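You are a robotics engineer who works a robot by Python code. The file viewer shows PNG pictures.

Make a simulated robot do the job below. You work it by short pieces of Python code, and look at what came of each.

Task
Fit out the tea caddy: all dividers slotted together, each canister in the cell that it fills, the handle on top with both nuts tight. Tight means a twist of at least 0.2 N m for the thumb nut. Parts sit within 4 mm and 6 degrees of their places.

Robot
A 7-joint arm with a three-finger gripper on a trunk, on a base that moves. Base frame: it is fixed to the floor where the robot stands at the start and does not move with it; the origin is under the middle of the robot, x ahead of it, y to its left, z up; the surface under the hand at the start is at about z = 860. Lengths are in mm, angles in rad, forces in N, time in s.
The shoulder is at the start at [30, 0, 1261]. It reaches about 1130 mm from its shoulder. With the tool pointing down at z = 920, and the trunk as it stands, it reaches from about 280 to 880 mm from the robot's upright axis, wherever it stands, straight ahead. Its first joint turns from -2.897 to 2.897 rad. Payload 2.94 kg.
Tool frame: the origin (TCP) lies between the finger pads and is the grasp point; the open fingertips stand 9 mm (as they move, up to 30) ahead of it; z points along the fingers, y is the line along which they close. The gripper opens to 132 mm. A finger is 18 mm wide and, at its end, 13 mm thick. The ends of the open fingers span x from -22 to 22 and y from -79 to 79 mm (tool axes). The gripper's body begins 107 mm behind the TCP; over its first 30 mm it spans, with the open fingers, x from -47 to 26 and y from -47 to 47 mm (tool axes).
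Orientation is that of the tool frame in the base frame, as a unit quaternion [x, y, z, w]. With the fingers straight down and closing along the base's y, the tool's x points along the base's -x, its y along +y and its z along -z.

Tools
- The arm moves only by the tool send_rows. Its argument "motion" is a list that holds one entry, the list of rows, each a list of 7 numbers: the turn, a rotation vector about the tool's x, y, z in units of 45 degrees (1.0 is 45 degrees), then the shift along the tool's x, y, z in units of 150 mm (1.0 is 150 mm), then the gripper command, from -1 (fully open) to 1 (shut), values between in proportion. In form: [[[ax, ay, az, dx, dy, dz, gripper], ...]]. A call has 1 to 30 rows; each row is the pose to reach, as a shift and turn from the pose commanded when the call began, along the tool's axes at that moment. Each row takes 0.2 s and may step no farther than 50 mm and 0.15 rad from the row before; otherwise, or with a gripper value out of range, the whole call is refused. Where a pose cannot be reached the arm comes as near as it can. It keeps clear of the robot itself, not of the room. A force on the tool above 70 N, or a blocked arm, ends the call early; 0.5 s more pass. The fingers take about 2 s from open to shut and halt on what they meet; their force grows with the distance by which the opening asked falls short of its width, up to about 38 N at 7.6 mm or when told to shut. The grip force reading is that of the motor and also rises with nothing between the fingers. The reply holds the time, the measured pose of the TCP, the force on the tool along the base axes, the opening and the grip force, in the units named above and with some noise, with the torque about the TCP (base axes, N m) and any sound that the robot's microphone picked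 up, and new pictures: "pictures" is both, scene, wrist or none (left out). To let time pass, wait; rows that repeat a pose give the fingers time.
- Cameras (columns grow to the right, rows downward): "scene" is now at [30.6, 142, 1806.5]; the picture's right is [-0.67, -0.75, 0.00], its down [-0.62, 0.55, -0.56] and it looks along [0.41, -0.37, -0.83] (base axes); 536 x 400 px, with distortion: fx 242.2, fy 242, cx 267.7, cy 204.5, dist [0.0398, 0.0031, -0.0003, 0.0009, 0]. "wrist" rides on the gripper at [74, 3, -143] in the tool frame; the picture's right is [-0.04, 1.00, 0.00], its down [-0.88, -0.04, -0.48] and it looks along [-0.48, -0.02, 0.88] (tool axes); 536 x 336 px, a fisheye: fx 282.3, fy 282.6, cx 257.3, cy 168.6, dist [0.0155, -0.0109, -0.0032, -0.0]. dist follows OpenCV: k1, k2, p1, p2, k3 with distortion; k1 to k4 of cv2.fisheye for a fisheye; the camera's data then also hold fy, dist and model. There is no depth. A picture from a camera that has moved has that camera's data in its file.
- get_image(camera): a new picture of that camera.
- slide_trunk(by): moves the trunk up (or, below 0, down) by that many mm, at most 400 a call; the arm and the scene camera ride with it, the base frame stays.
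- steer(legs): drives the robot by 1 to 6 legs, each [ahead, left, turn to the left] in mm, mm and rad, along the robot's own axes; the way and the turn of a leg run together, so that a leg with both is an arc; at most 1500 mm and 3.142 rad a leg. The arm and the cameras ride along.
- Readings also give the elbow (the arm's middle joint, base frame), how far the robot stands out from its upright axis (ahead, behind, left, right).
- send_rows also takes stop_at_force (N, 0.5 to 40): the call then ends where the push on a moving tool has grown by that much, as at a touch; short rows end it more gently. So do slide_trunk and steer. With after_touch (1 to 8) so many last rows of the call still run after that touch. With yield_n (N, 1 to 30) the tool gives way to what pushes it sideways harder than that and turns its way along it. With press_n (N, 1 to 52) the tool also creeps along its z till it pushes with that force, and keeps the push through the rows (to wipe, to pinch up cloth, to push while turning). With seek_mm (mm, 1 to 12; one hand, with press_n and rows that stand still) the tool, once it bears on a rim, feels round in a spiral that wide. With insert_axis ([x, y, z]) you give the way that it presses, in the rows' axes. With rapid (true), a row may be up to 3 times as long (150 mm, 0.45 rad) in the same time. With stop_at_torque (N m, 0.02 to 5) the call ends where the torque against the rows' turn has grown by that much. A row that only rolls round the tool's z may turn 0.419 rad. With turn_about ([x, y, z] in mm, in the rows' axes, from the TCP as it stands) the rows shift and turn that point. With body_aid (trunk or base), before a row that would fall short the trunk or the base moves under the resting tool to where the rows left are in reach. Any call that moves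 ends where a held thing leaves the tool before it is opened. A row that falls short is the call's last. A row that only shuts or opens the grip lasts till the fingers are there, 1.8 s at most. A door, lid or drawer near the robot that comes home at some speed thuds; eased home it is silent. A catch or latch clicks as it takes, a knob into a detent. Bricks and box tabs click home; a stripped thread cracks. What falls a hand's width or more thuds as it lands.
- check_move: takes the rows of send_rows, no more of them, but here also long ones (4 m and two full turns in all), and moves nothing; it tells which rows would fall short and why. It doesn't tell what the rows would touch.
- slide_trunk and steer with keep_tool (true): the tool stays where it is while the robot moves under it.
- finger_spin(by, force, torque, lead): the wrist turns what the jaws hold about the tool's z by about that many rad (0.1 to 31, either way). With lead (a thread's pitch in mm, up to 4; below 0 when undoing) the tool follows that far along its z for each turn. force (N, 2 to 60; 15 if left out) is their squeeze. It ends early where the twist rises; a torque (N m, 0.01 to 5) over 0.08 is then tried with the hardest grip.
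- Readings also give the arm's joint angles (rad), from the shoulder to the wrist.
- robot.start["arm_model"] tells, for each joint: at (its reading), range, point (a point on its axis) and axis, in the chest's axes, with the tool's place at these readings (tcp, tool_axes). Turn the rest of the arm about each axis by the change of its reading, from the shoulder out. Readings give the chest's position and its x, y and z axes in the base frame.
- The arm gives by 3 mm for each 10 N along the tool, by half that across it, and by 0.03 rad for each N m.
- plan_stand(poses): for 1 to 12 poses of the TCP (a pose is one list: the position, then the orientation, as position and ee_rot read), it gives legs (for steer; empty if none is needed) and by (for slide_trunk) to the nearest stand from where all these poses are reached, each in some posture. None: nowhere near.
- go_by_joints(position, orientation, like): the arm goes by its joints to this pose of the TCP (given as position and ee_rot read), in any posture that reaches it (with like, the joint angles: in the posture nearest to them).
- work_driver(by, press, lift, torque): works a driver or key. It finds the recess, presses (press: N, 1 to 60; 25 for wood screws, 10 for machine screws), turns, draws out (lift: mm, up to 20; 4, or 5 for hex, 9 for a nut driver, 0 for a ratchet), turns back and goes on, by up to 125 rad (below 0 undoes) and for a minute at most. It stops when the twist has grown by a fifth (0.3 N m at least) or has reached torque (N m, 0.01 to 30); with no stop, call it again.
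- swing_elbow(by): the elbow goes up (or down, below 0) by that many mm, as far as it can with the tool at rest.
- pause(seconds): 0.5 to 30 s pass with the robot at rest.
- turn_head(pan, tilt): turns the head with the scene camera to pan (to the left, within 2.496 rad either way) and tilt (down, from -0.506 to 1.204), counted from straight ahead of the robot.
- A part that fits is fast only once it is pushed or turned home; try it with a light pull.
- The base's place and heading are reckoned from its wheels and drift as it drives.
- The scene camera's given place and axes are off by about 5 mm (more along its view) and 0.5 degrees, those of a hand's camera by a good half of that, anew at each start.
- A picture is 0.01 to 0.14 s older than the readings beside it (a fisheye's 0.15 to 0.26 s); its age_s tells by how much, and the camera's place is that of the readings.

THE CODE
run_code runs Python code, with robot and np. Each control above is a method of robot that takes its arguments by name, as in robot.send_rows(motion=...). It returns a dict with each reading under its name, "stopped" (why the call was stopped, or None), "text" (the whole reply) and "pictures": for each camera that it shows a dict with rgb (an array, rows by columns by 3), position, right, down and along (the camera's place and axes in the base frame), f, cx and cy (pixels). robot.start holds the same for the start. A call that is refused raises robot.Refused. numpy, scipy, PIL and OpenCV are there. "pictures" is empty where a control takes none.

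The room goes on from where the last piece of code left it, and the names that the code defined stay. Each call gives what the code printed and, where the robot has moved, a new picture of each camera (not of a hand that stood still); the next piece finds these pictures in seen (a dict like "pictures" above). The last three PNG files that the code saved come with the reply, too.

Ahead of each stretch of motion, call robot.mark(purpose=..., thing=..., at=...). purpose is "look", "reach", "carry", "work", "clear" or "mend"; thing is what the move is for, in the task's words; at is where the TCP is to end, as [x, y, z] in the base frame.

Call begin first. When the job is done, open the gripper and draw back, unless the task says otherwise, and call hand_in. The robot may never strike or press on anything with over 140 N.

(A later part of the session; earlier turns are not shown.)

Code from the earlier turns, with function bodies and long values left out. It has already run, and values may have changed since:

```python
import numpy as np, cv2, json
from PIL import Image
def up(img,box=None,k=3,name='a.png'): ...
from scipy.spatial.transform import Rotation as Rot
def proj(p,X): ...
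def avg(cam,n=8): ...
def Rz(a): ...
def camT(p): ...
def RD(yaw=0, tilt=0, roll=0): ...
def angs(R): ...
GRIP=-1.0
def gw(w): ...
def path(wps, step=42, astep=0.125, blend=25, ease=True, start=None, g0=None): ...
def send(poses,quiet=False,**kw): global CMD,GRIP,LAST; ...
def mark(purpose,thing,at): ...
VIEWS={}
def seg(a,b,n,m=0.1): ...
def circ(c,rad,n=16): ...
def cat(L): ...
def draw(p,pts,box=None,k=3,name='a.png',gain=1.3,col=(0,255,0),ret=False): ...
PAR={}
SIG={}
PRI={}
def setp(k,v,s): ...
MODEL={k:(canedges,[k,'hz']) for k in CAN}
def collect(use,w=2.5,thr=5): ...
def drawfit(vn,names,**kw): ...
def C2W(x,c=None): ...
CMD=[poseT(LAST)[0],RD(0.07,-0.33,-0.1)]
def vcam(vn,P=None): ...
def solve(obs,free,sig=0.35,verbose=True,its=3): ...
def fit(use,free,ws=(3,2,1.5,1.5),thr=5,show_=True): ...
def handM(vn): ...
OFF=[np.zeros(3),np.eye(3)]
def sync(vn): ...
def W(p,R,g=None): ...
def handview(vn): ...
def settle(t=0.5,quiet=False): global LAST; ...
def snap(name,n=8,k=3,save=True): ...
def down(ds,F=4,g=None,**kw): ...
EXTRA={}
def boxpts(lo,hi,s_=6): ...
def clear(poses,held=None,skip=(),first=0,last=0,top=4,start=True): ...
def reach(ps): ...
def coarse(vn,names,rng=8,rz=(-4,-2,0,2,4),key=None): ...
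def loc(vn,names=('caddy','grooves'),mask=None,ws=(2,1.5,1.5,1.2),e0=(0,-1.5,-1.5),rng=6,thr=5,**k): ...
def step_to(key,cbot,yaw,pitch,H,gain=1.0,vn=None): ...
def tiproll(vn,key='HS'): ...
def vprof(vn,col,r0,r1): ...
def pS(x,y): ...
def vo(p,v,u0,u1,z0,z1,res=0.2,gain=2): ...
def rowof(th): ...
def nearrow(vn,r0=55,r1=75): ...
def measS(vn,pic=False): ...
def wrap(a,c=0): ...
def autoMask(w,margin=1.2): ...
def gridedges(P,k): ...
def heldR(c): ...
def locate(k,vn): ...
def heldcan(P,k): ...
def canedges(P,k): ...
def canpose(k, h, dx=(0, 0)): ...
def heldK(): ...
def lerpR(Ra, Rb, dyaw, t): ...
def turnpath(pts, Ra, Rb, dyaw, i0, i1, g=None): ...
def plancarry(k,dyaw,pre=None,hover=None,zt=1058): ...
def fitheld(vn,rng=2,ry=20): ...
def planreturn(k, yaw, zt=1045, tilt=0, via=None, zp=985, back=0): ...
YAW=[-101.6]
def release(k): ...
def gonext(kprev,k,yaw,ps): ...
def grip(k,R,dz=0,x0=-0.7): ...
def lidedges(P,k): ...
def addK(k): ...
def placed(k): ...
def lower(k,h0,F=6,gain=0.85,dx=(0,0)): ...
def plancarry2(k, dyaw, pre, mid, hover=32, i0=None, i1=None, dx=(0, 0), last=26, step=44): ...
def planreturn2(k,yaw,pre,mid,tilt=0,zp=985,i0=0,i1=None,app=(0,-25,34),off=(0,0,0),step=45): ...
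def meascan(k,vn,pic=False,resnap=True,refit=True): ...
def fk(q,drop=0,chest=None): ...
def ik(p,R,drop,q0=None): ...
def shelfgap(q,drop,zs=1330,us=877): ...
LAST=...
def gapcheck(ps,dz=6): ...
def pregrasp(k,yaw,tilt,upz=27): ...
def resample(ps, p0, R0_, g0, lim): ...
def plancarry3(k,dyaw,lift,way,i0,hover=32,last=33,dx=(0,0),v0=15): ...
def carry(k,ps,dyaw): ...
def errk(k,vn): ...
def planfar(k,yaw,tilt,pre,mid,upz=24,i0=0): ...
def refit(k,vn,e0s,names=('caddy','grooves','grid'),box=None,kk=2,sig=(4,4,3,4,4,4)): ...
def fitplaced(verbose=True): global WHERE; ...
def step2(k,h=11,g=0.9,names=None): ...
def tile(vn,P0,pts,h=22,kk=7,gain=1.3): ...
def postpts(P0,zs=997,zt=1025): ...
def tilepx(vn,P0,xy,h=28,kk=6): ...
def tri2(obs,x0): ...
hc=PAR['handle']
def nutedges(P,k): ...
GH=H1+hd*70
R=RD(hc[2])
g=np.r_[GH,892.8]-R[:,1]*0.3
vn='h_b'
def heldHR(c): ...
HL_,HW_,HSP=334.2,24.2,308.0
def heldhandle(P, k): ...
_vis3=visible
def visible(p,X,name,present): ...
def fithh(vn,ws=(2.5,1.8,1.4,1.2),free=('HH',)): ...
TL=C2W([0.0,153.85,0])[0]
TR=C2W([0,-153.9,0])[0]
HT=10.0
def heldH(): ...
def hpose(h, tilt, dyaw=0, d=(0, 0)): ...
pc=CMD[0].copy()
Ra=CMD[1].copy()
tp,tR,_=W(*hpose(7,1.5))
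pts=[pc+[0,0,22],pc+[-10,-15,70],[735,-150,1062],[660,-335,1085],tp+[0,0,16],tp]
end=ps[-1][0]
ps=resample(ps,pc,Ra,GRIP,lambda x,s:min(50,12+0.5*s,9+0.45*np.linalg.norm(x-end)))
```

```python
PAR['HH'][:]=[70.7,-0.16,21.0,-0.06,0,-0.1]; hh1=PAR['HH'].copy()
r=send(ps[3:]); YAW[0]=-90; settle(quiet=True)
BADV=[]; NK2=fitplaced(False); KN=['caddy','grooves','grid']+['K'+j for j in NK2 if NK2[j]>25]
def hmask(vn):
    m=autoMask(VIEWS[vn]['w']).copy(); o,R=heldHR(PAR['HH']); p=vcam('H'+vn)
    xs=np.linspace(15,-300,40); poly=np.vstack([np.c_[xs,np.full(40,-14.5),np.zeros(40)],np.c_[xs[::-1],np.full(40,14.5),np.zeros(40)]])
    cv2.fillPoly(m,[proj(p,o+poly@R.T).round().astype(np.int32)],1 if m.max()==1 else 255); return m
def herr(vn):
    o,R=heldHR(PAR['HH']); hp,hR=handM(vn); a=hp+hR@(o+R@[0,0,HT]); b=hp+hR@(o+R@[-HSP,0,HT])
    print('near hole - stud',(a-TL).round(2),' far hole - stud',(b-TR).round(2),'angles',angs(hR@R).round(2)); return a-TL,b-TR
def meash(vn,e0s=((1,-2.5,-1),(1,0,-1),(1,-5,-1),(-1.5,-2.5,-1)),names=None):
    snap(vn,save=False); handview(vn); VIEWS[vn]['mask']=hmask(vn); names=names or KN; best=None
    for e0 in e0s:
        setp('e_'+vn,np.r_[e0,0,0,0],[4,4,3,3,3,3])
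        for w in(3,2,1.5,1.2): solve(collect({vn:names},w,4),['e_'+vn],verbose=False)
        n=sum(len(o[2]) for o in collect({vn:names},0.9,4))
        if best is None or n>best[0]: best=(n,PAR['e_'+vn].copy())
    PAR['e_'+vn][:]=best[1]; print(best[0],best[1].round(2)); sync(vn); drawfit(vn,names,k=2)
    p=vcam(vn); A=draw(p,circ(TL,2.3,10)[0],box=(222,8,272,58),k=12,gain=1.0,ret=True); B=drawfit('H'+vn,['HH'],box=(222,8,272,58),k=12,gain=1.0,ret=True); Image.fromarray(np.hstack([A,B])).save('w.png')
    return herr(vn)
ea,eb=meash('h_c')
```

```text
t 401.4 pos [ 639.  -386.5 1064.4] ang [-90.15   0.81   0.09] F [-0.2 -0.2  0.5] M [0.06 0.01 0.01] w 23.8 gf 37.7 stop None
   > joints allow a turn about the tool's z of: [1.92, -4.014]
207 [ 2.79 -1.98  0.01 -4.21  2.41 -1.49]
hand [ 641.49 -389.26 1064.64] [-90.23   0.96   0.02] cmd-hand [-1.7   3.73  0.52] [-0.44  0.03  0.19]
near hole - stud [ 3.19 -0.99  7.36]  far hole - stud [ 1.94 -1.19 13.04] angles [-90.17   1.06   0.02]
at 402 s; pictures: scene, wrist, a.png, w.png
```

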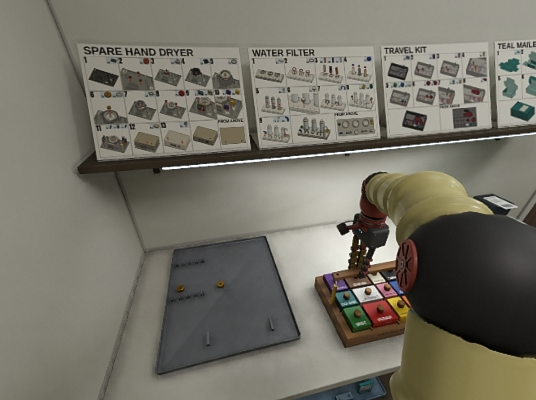

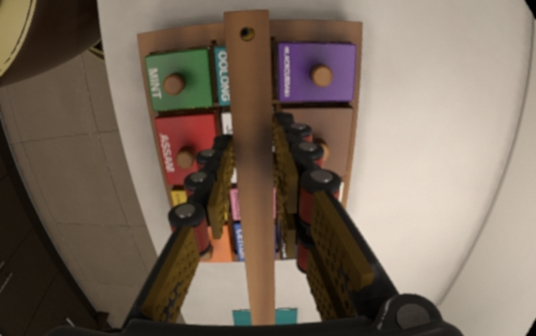

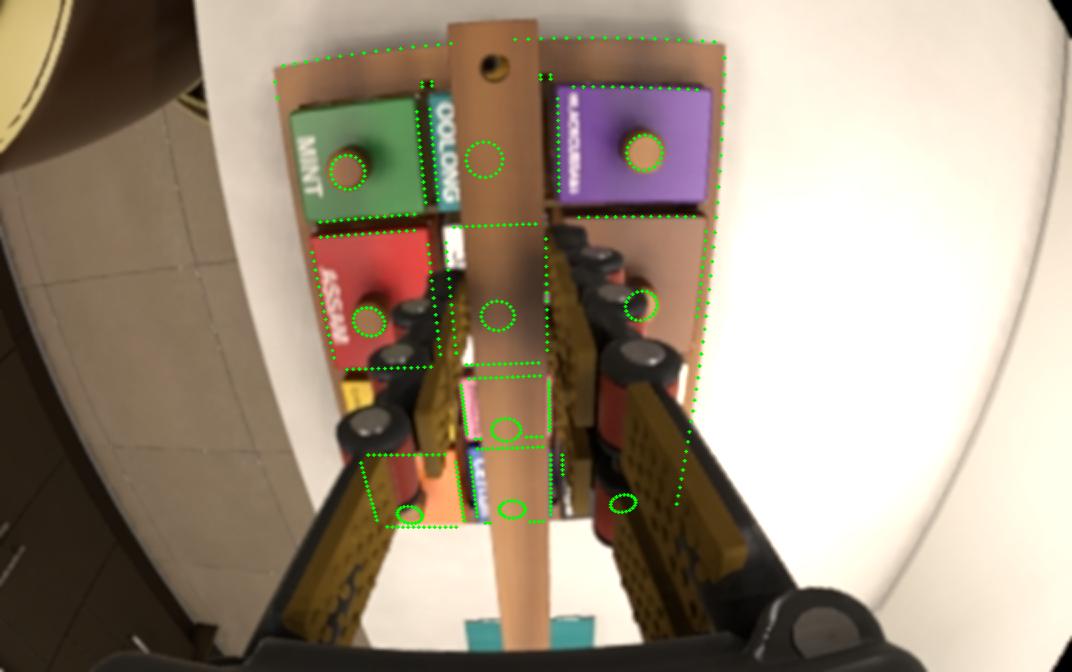

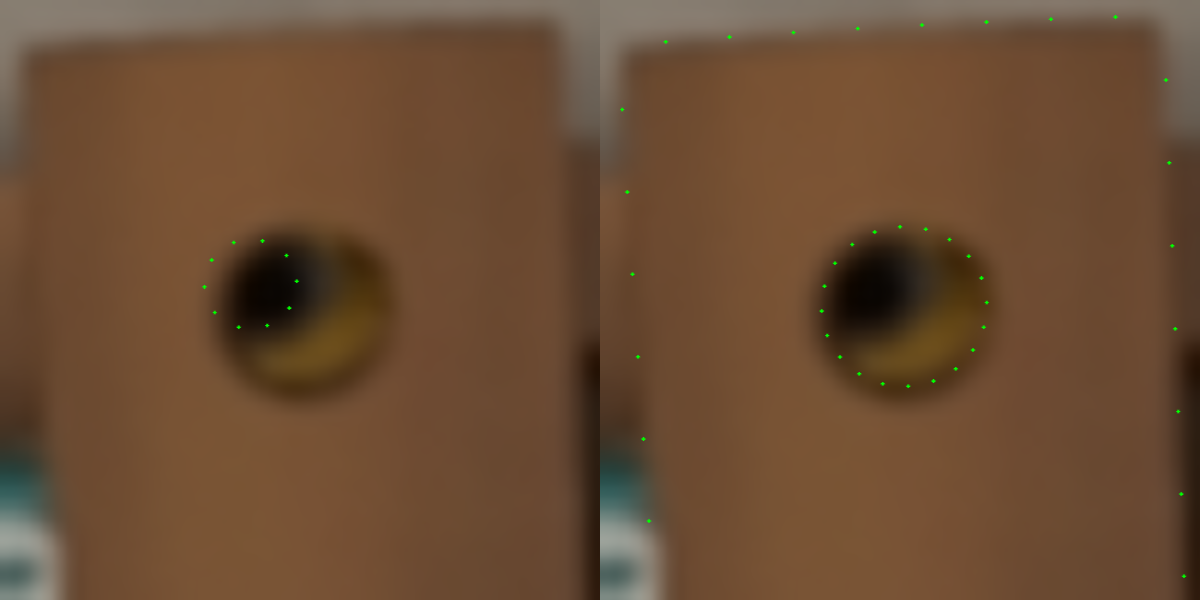

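```python
PRI['HH'][:]=PAR['HH']; SIG['HH'][:]=[.6,.4,.3,.5,.2,.3]; fithh('h_c',ws=(1.8,1.4,1.2))
TL[0]+=0.45; TR[0]+=0.45; herr('h_c')
tp,tR,_=W(*hpose(3,1.4)); tp[:2]=CMD[0][:2]+0.92*(tp[:2]-CMD[0][:2])
mark('carry','handle',hpose(-27.6,0)[0]); send([(tp+[0,0,2],tR,GRIP),(tp,tR,GRIP)]); settle(quiet=True); ea,eb=meash('h_d')
```

```text
n 109 median abs px 0.157
HH [70.63 -0.08 20.97 -0.05  0.   -0.01] +- [0.08 0.05 0.27 0.03 0.2  0.19]
near hole - stud [ 2.82 -1.04  7.39]  far hole - stud [ 1.5  -1.25 12.58] angles [-90.18   0.97   0.02]
t 402.7 pos [ 636.4 -385.4 1059.9] ang [-89.58   1.51   0.4 ] F [ 0.2 -0.7  0.1] M [ 0.08 -0.   -0.02] w 23.8 gf 37.6 stop None
   > joints allow a turn about the tool's z of: [1.745, -4.014]
210 [ 2.59 -1.02  0.57 -4.02  3.1  -2.59]
hand [ 638.36 -386.92 1060.99] [-89.72   1.73   0.22] cmd-hand [-0.87  2.59  0.31] [-0.1   0.25 -0.08]
near hole - stud [-0.82  0.85  2.79]  far hole - stud [ 0.59  0.75 12.16] angles [-89.68   1.74   0.22]
at 403 s; pictures: scene, wrist, a.png, w.png
```

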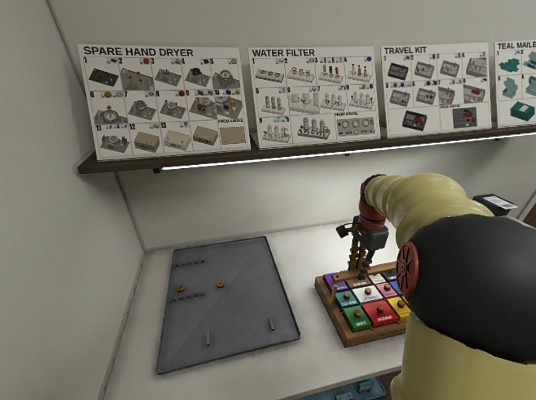

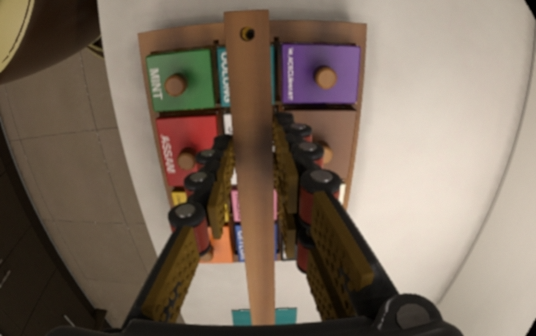

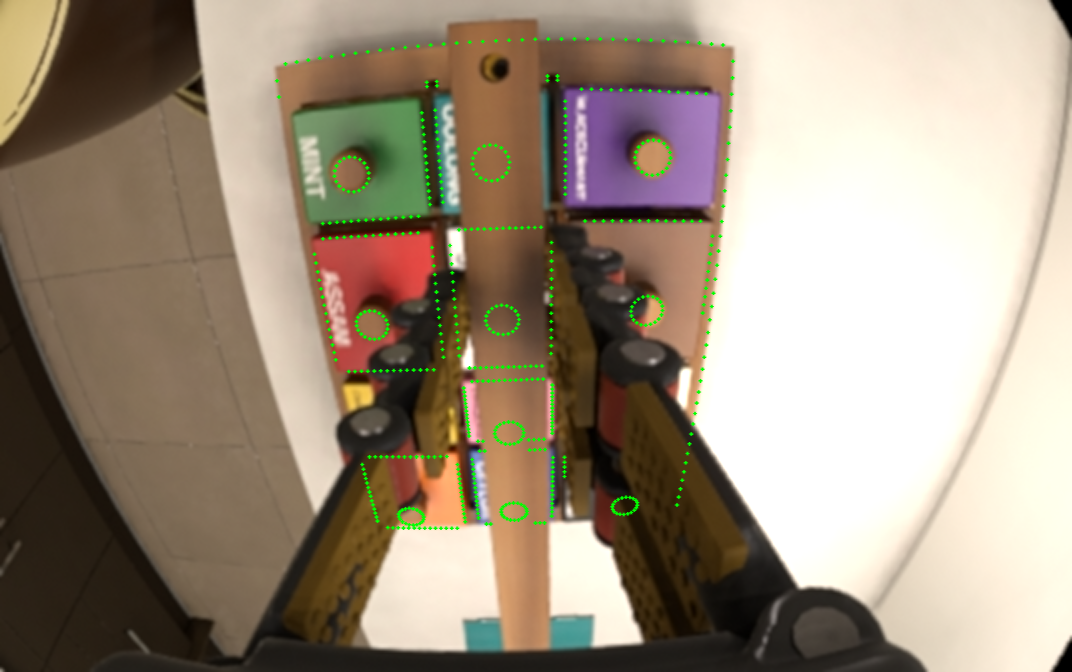

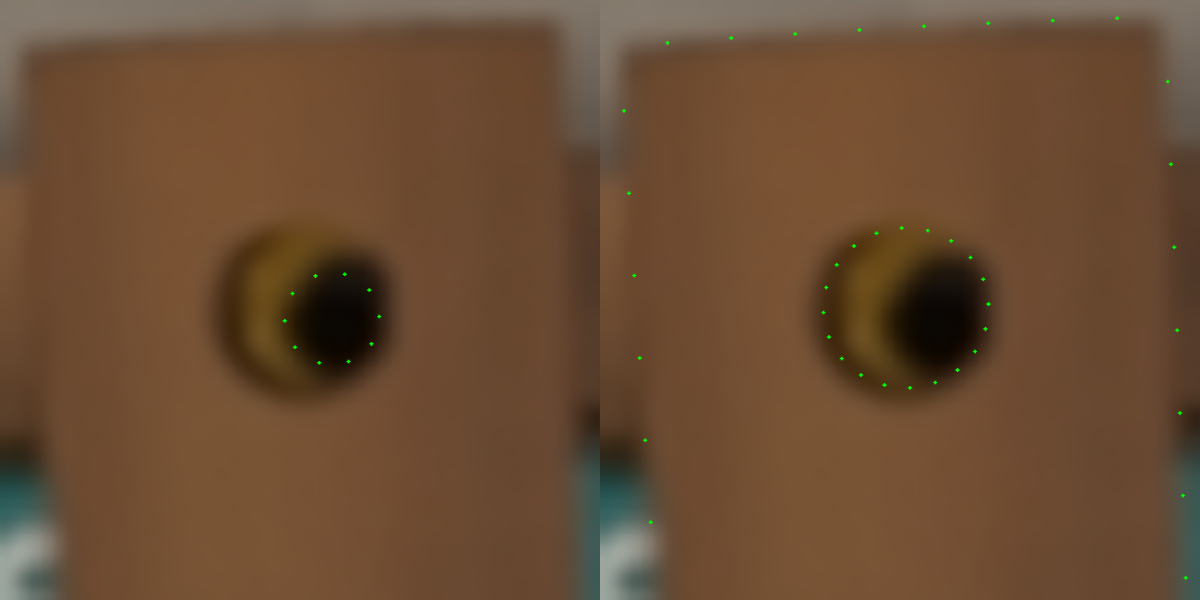

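```python
TL[0]+=0.65; TR[0]+=0.65; herr('h_d')
p0,R0c=CMD[0].copy(),CMD[1].copy(); R1=Rz(np.radians(-0.2))@R0c; p1=p0+[0.95,-0.5,0]
r=send([(p1+[0,0,-d],R1,GRIP) for d in(0.5,2.5,4.5,6.5,8)],stop_at_force=2.5); settle(quiet=True); ea,eb=meash('h_e'); print(LAST['mean force'] if 'mean force' in LAST else '',LAST['ft_torque'])
```

```text
near hole - stud [-1.47  0.85  2.79]  far hole - stud [-0.06  0.75 12.16] angles [-89.68   1.74   0.22]
t 404.6 pos [ 639.2 -385.1 1051.3] ang [-90.15   1.63   0.02] F [ 0.4  0.3 -0.2] M [ 0.07 -0.02  0.  ] w 23.8 gf 37.4 stop None
   > joints allow a turn about the tool's z of: [1.745, -4.014]
200 [ 1.01 -1.89  1.07 -4.16  1.95 -3.51]
hand [ 639.68 -387.6  1052.8 ] [-90.18   1.87  -0.1 ] cmd-hand [-1.25  2.76  0.5 ] [ 0.03 -0.07  0.19]
near hole - stud [ 0.24  0.1  -5.56]  far hole - stud [-0.82  0.01  4.52] angles [-90.14   1.88  -0.1 ]
[0.21, -0.57, -0.73] [0.07, -0.01, 0.01]
at 405 s; pictures: scene, wrist, a.png, w.png
```

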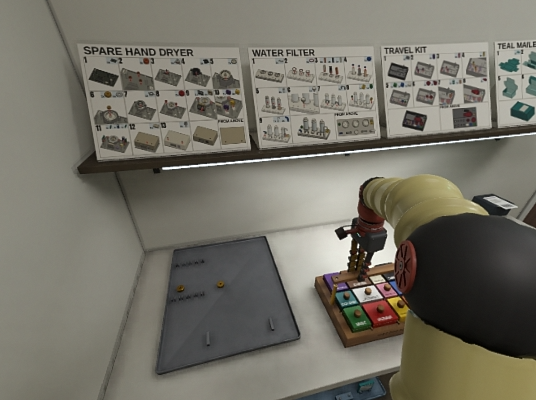

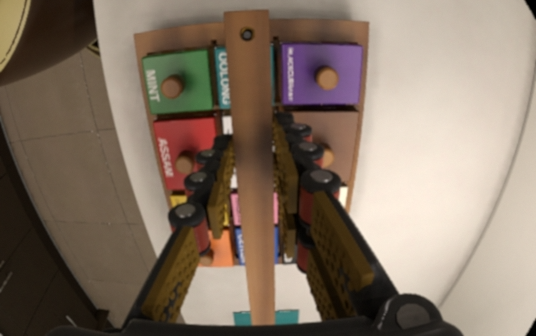

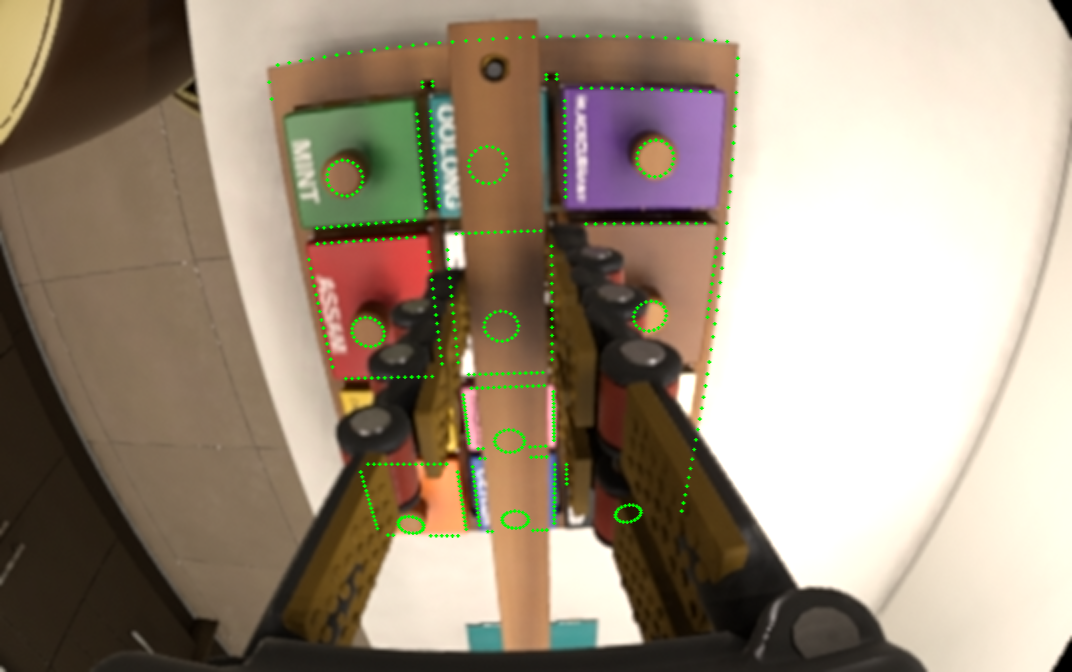

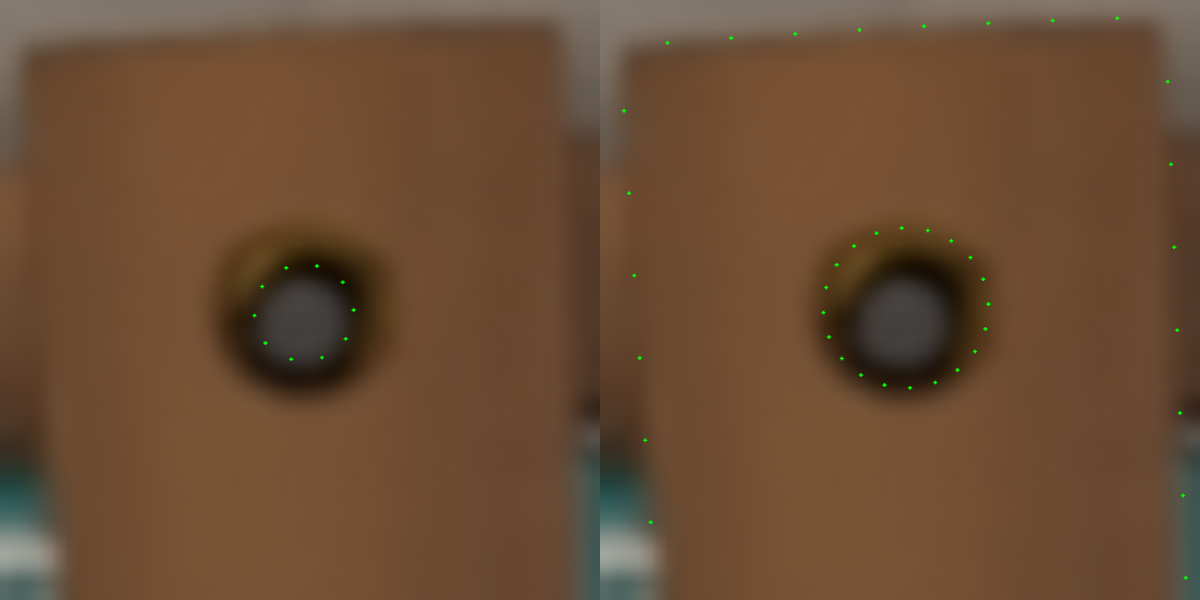

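```python
r=down([3,3,3],F=2); settle(quiet=False); ea,eb=meash('h_f'); hh0=PAR['HH'].copy(); PRI['HH'][:]=PAR['HH']; SIG['HH'][:]=[.6,.4,1,.5,.2,2]; fithh('h_f',ws=(1.8,1.4,1.2)); herr('h_f')
S8=camT(avg('scene',6)); up(S8['rgb'],(300,230,460,350),6,'s.png')
```

```text
t 406.2 pos [ 637.7 -386.3 1041.7] ang [-89.99   1.72  -0.06] F [-0.9 -0.7 -0.3] M [0.05 0.   0.01] w 23.8 gf 37.9 stop None
   > joints allow a turn about the tool's z of: [1.745, -4.014]
t 406.7 pos [ 637.8 -386.4 1041.9] ang [-89.99   1.63   0.01] F [ 0.1 -0.7 -0.4] M [ 0.04  0.01 -0.01] w 23.8 gf 38.3 stop None
   > mean force: [-0.08, -0.31, -0.84]
209 [ 3.9   0.08  1.66 -6.52  5.96 -3.9 ]
hand [ 640.63 -387.16 1044.1 ] [-90.2    2.    -0.33] cmd-hand [-2.2   2.32  0.2 ] [ 0.17 -0.3   0.21]
near hole - stud [  1.08   0.46 -14.43]  far hole - stud [-0.06  0.4  -3.62] angles [-90.15   2.01  -0.33]
n 98 median abs px 0.145
HH [70.78 -0.23 21.44 -0.06  0.01  0.13] +- [0.08 0.07 0.64 0.03 0.2  0.3 ]
near hole - stud [  0.93   0.61 -14.9 ]  far hole - stud [-0.13  0.53 -4.83] angles [-90.14   1.87  -0.34]
at 407 s; pictures: scene, wrist, a.png, w.png, s.png
```

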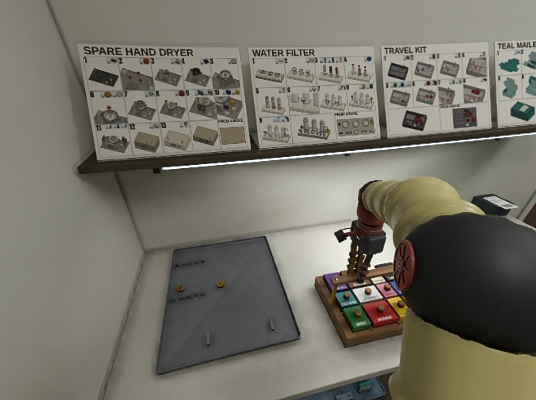

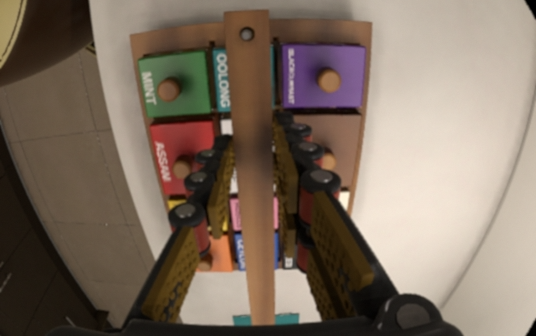

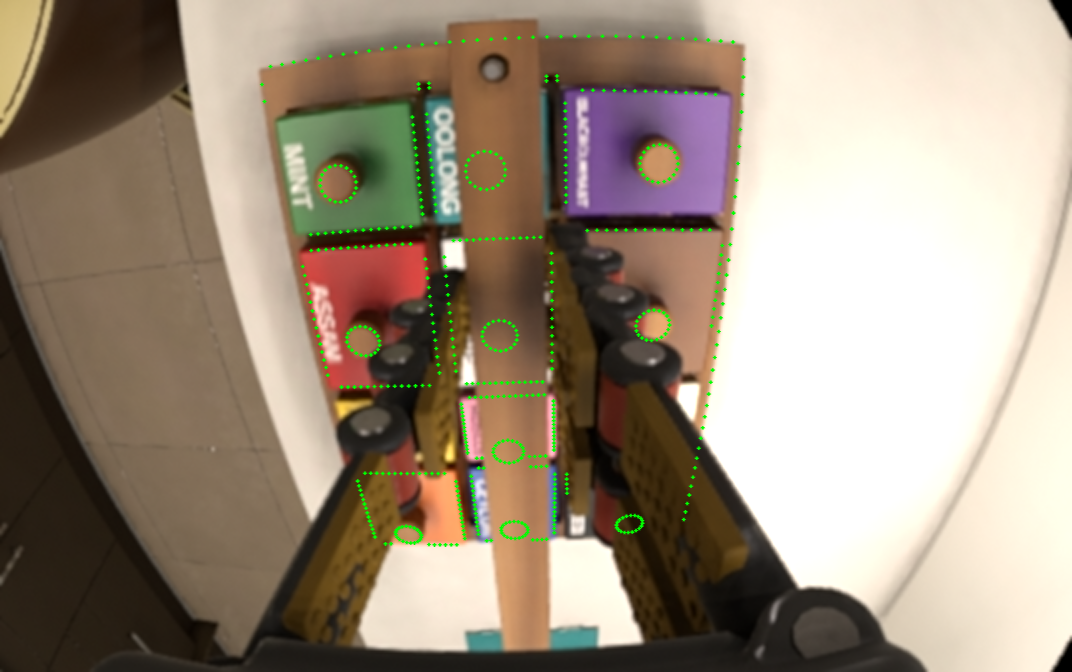

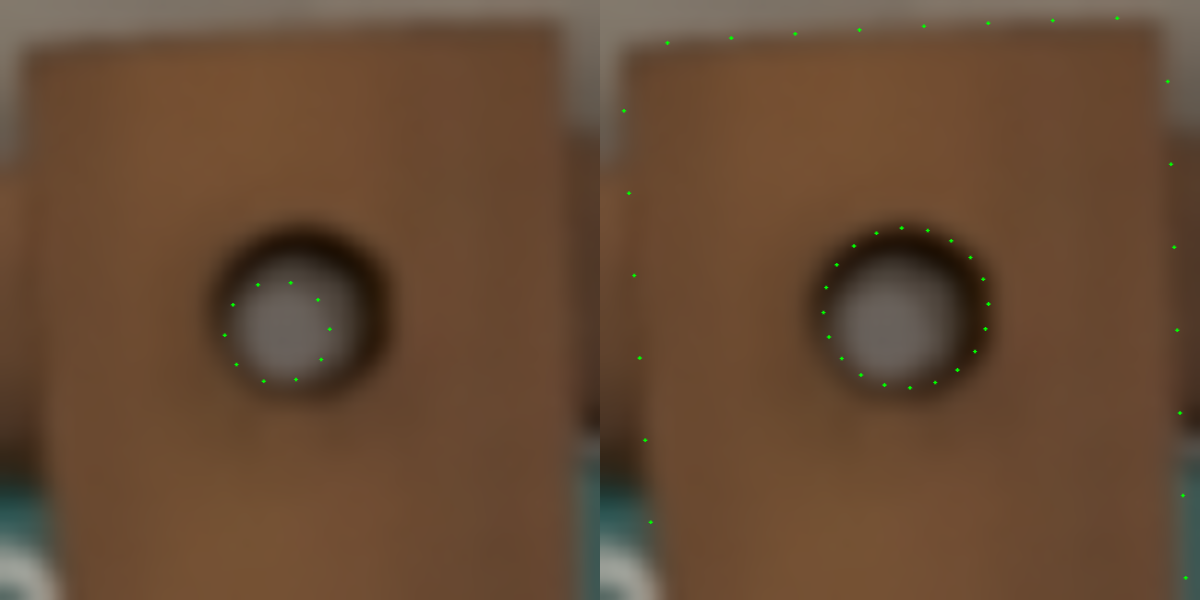

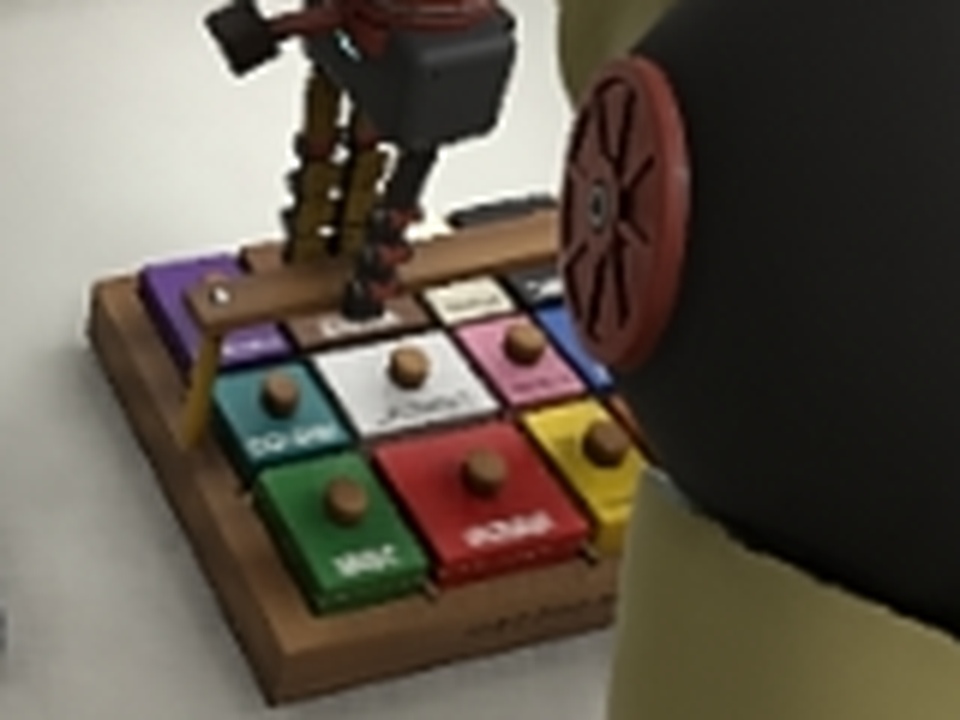

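```python
PAR['HH'][:]=hh0
ps=[W(*hpose(h,t,dyaw=-0.12,d=(0.4,0.2)),GRIP) for h,t in[(-16.5,1.35),(-19,0.8),(-22,0.3),(-25,0.05),(-27.5,0),(-29.8,0)]]
r=send(ps,stop_at_force=3); settle(); ea,eb=meash('h_g',e0s=((2,-1,1),(2,-1,-1))); PRI['HH'][:]=PAR['HH']; fithh('h_g',ws=(1.8,1.4,1.2)); herr('h_g')
```

```text
t 408.5 pos [ 637.1 -386.2 1028.4] ang [-89.99  -0.02   0.16] F [-0.7 -0.2 -0.8] M [ 0.06 -0.03  0.  ] w 23.8 gf 37.9 stop stopped in row 6: the force on the tool changed by as much as was asked; the commanded pose now lies on the row's line, as far along as the tool got
   > joints allow a turn about the tool's z of: [1.92, -4.014]
   > stopped in row 6: the force on the tool changed by as much as was asked; the commanded pose now lies on the row's line, as far along as the tool got
t 409.0 pos [ 637.  -386.  1028.4] ang [-89.99  -0.02   0.16] F [-0.4  0.8 -0.8] M [ 0.06 -0.03  0.  ] w 23.8 gf 37.7 stop None
   > mean force: [0.09, -0.11, -0.12]
185 [ 2.63 -0.98  2.13 -4.9   0.62 -2.19]
hand [ 639.43 -387.69 1030.89] [-90.11   0.26   0.13] cmd-hand [-2.34  1.45 -2.49] [ 0.28 -0.04  0.13]
near hole - stud [  0.02   0.91 -25.51]  far hole - stud [ -0.65   0.66 -24.05] angles [-90.06   0.27   0.12]
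n 101 median abs px 0.13
HH [70.68 -0.24 21.08 -0.09  0.    0.02] +- [0.07 0.06 0.6  0.03 0.2  0.29]
near hole - stud [ -0.15   0.97 -25.62]  far hole - stud [ -0.61   0.72 -24.29] angles [-90.03   0.25   0.12]
at 409 s; pictures: scene, wrist, a.png, w.png
```

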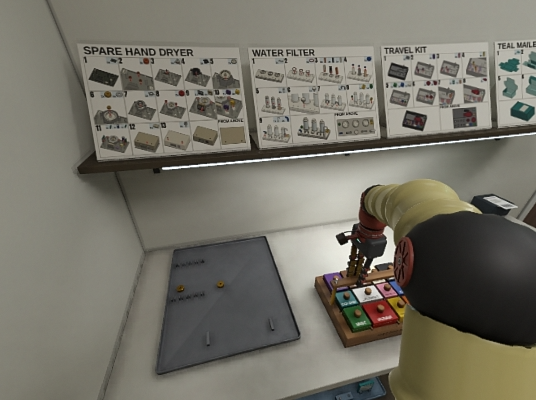

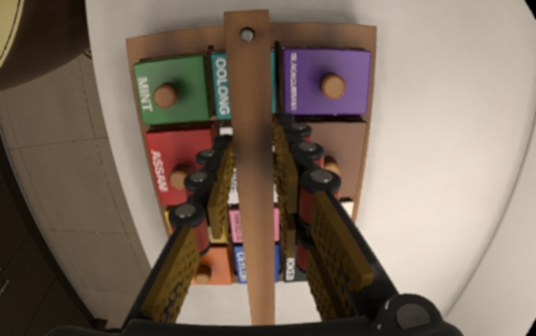

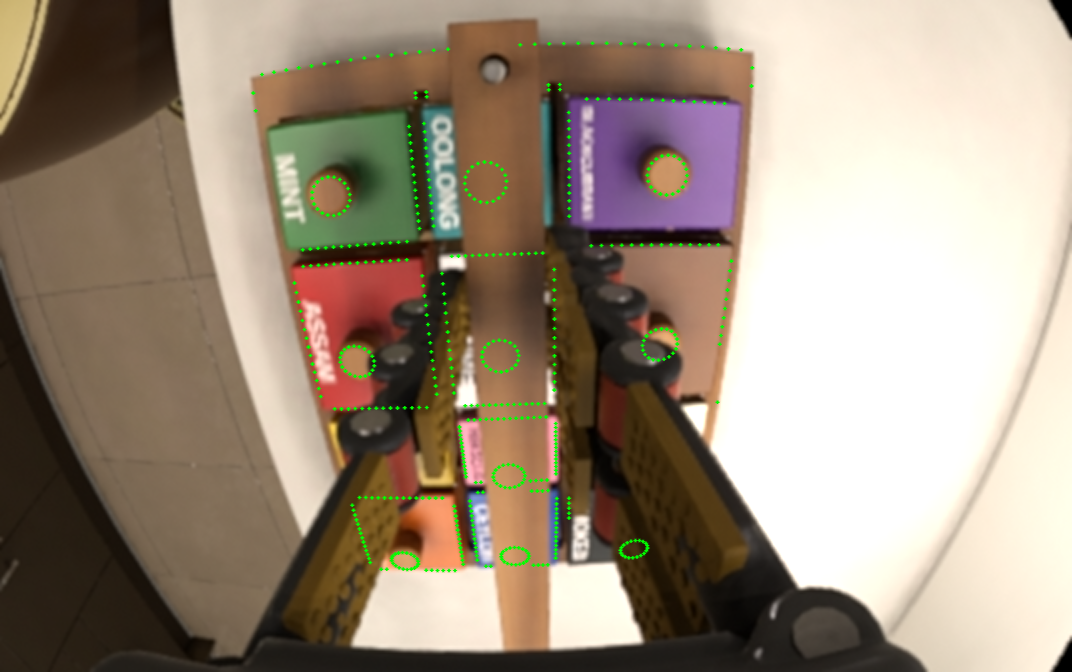

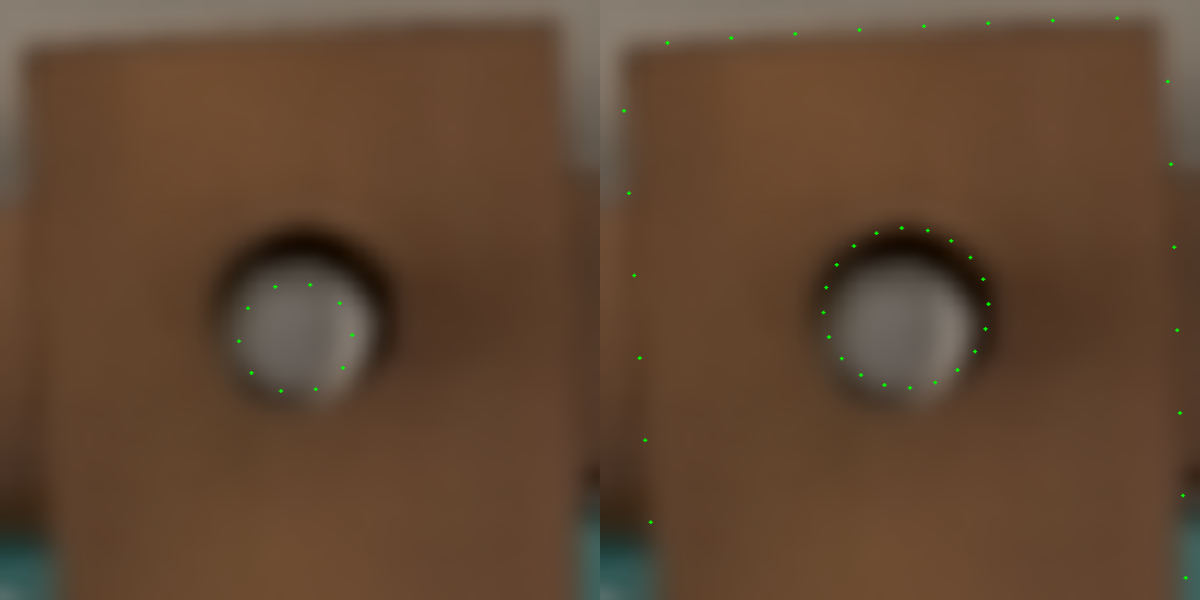

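```python
EXTRA['handle']=(TL[0]-0.5,(TL[1]+TR[1])/2,0,24.5,334,997,1009.5)
pc=CMD[0].copy(); Ra=CMD[1].copy(); tp=np.r_[PAR['N1'],925]+[-0.5,-0.5,1.5]; YAW[0]=-90
pts=[pc+[0,0,26],pc+[25,15,48],[720,-290,1055],[800,-70,975],tp+[-6,-16,18],tp]
wp=turnpath(pts,Ra,RD(0),90,1,4); wp=[(p,R,gw(38 if i==0 else 42)) for i,(p,R,g) in enumerate(wp)]
ps=path(wp,step=45,astep=0.138,blend=16,g0=gw(38)); d=clear(ps,first=1,top=6); gapcheck(ps[::2],1)
if d>8 and reach(ps):
    mark('clear','handle',pc+[0,0,48]); send([(pc,Ra,gw(38))],quiet=True)
    mark('reach','thumb nut',[*PAR['N1'],894]); send(ps); YAW[0]=0; settle(quiet=True); vn='n1_a'; snap(vn,save=False); VIEWS[vn]['mask']=autoMask(VIEWS[vn]['w'])
    setp('e_'+vn,[1,0,-1.5,0,0,0],[3,3,1.5,2,2,2]); PAR['e_'+vn][:3]+=coarse(vn,['N1','N2'],4,rz=(0,)); fit({vn:['N1','N2']},['e_'+vn],ws=(2,1.5,1.2),thr=3); sync(vn); drawfit(vn,['N1','N2'],k=2)
    S9=camT(avg('scene',6)); up(S9['rgb'],(300,230,460,350),6,'s.png')
```

```text
rows 15 closest: [((21.4, 3), ('hand', 'post L')), ((23.0, 1), ('hand', 'handle')), ((26.5, 14), ('hand', 'N1')), ((34.8, 14), ('hand', 'rack near')), ((38.5, 14), ('hand', 'table')), ((52.7, 10), ('hand', 'shelf'))]
shelf gap, q4, err: [(179, np.float64(1.49), np.float64(0.0)), (131, np.float64(1.42), np.float64(0.0)), (92, np.float64(1.39), np.float64(0.0)), (72, np.float64(1.39), np.float64(0.0)), (60, np.float64(1.36), np.float64(0.0)), (57, np.float64(1.31), np.float64(0.0)), (64, np.float64(1.23), np.float64(0.0)), (83, np.float64(1.18), np.float64(0.0))]
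every row is in reach
t 413.7 pos [834.2  37.8 929.8] ang [0.06 0.29 0.49] F [0.8 0.8 1. ] M [-0.01  0.02 -0.01] w 42.0 gf 0.1 stop None
   > joints allow a turn about the tool's z of: [2.618, -3.142]
n 67 median abs px 0.166
e_n1_a [ 2.08  0.52 -0.71 -0.99  0.1   3.26] +- [0.4  0.41 0.36 1.79 1.96 1.06]
hand [836.32  38.38 929.19] [0.25 0.29 0.44] cmd-hand [-2.09 -0.61 -2.69] [-0.44  0.29 -0.25]
at 414 s; pictures: scene, wrist, a.png, s.png
```

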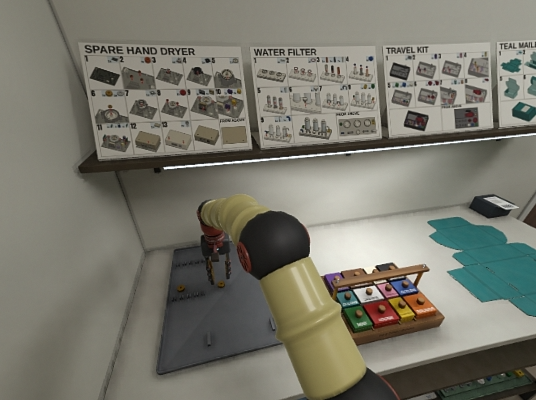

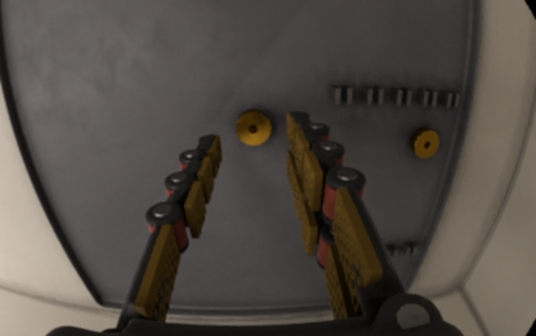

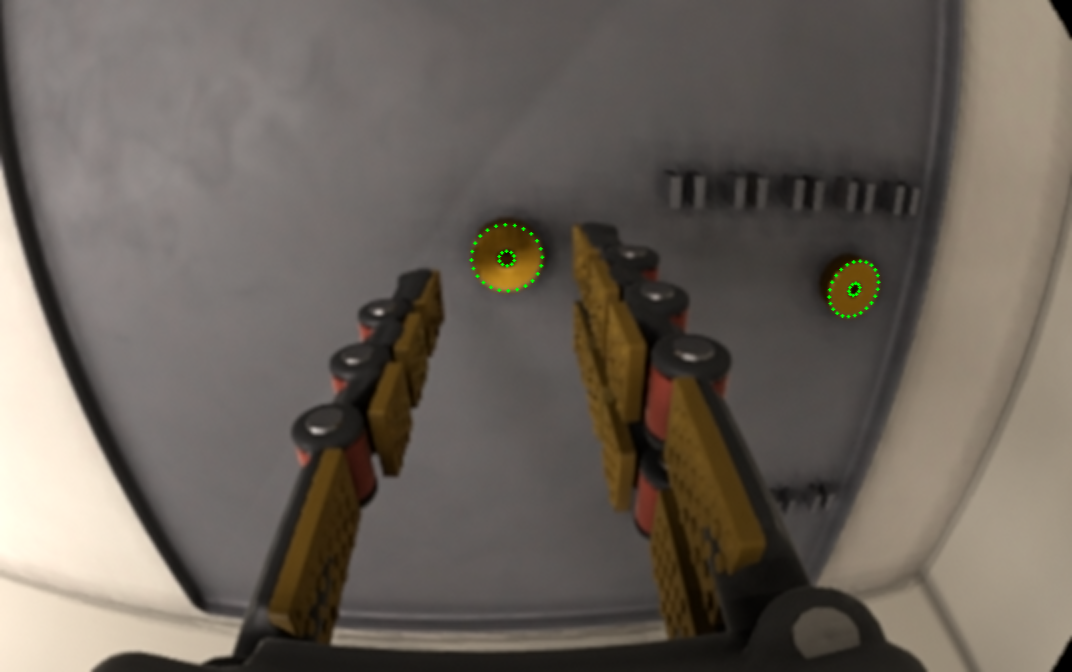

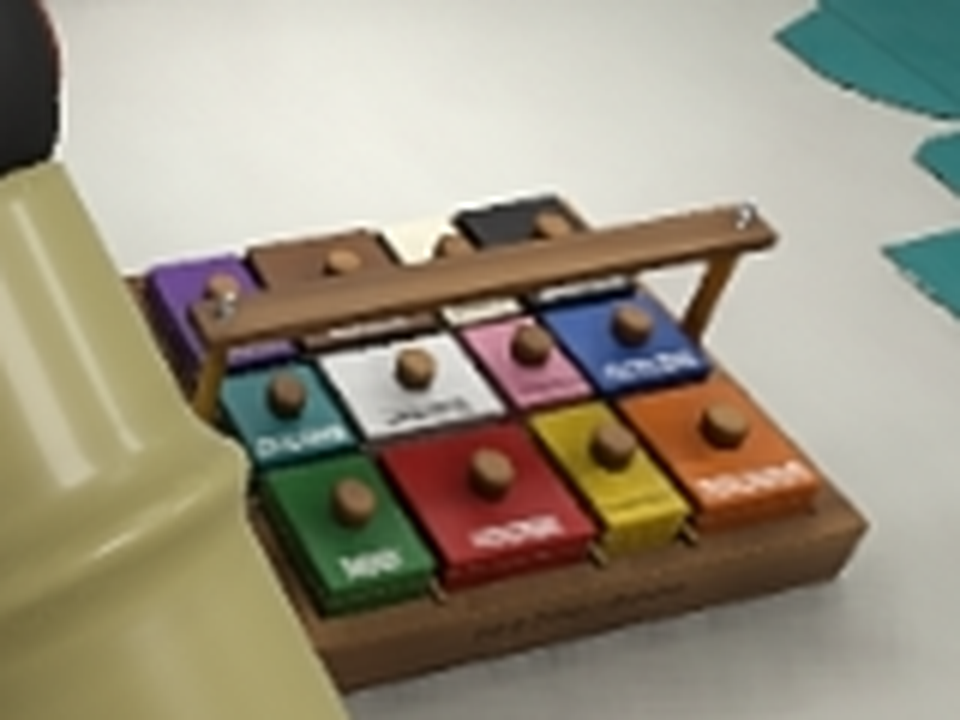

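```python
def heldnut(P,k):
    c=P[k]; z,r,rh=P['nz']; return cat([circ(c[:3],r,40),circ(c[:3],rh,16)])
MODEL['HN']=(heldnut,['HN','nz'])
_vis4=visible
def visible(p,X,name,present):
    if name in('HN','N1','N2','stud','bar'): return np.ones(len(X),bool)
    return _vis4(p,X,name,present)
def fithn(vn,x0,sig=(2,2,1),rng=3):
    hv=handview(vn); VIEWS[hv]['mask']=autoMask(VIEWS[vn]['w'],0.5); setp('HN',x0,list(sig))
    if rng: PAR['HN'][:2]-=coarse(hv,['HN'],rng,rz=(0,))[:2]; PRI['HN'][:2]=PAR['HN'][:2]
    fit({hv:['HN']},['HN'],ws=(2,1.5,1.2,1.2),thr=2.5); drawfit(hv,['HN'],k=8,box=(205,100,305,190),gain=1.6)
R=RD(0); g=np.r_[PAR['N1'],894.2]
send([W(g+[0,0,20],R,gw(38)),W(g+[0,0,7],R,gw(36)),W(g+[0,0,1.5],R,gw(36)),W(g,R,gw(36)),W(g,R,gw(36))]); snap('n1_b',save=False); fithn('n1_b',[0,0,21.2])
```

```text
t 416.7 pos [833.2  37.9 898.1] ang [ 0.07 -0.01  0.11] F [-0.5 -0.3  0.5] M [0.01 0.02 0.01] w 35.9 gf 0.1 stop None
   > joints allow a turn about the tool's z of: [2.618, -3.142]
n 55 median abs px 0.173
HN [ 1.56  0.8  21.05] +- [0.24 0.07 0.53]
at 417 s; pictures: scene, wrist, a.png
```

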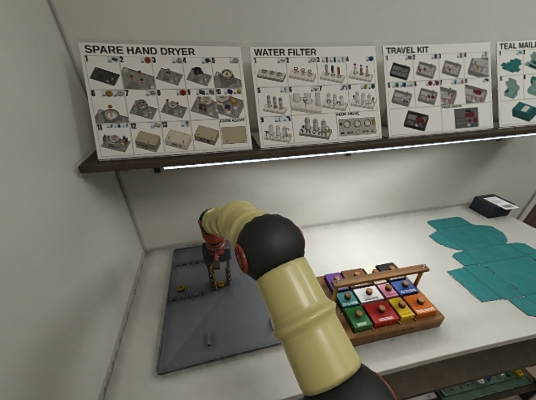

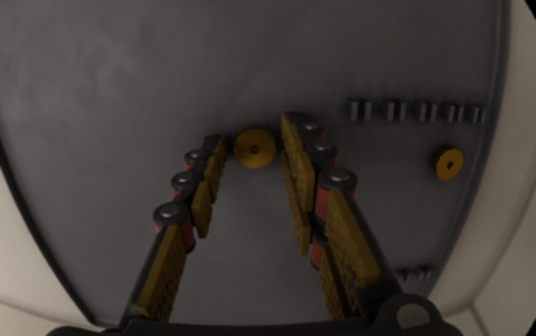

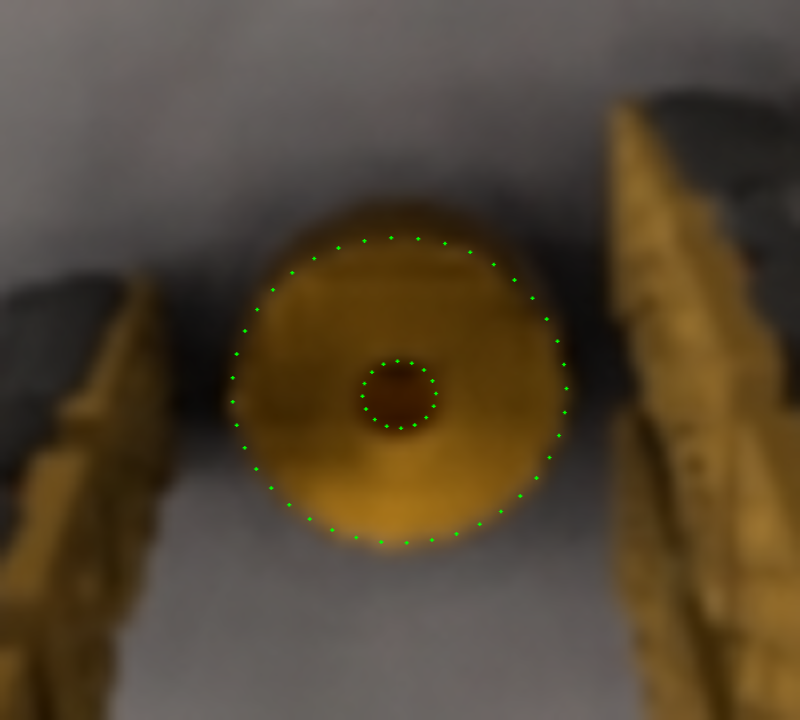

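```python
vn='n1_b'; VIEWS[vn]['mask']=autoMask(VIEWS[vn]['w'],0.5)
setp('e_'+vn,[2,0.5,-1.5,0,0,0],[3,3,3,2,2,2]); PAR['e_'+vn][:3]+=coarse(vn,['N1','N2'],3,rz=(-2,0,2)); fit({vn:['N1','N2']},['e_'+vn],ws=(2,1.5,1.2),thr=3); sync(vn)
hp,hR=handM(vn); print('nut in hand',(hR.T@(np.r_[PAR['N1'],PAR['nz'][0]]-hp)).round(2)); drawfit(vn,['N1','N2'],k=4,box=(200,90,490,210))
```

```text
n 68 median abs px 0.216
e_n1_b [ 2.53 -0.46 -2.68 -1.55  0.55  3.71] +- [0.34 0.35 0.34 1.74 1.97 1.07]
hand [835.65  37.53 895.38] [ 0.28 -0.04  0.03] cmd-hand [-3.01  0.13 -3.87] [-0.46  0.24 -0.53]
nut in hand [ 0.9   0.73 22.34]
at 417 s; pictures: a.png
```

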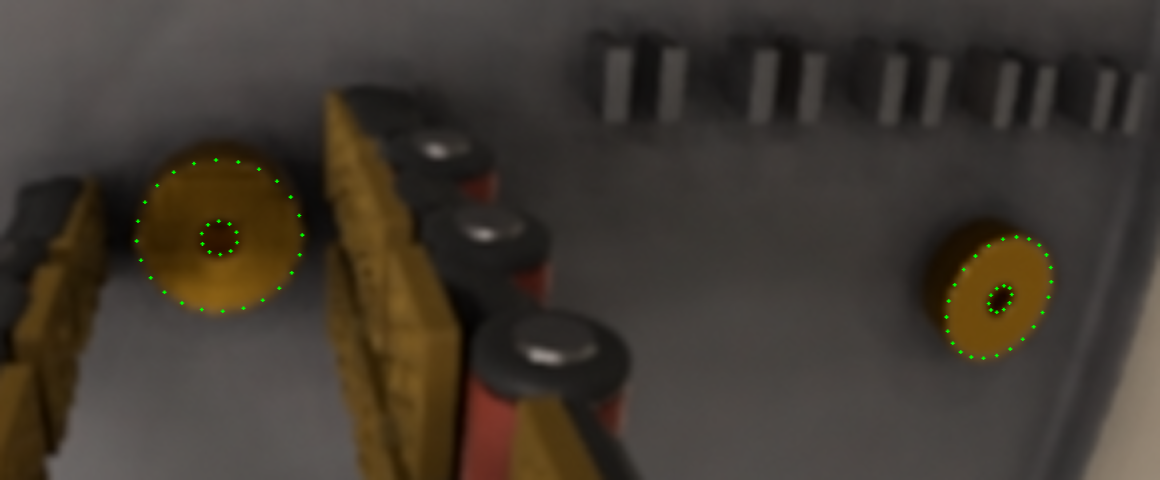

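```python
p1=CMD[0]+[-0.8,0.3,-1.2]
send([(p1,CMD[1],gw(32))],quiet=True); r=send([(p1,CMD[1],1.0)]); vn='n1_c'; snap(vn,save=False); VIEWS[vn]['mask']=autoMask(VIEWS[vn]['w'],0.5)
fithn(vn,[0,0.3,21.2],sig=(2,2,.5))
```

```text
t 418.9 pos [832.3  38.7 896. ] ang [ 0.07 -0.22 -0.14] F [-0.5  0.7 -0.2] M [-0.04  0.01  0.02] w 23.9 gf 37.8 stop None
   > mean force: [0.04, -0.04, 0.04]
   > joints allow a turn about the tool's z of: [2.618, -3.142]
n 37 median abs px 0.421
HN [-0.72 -0.08 21.05] +- [0.22 0.12 0.44]
at 419 s; pictures: scene, wrist, a.png
```

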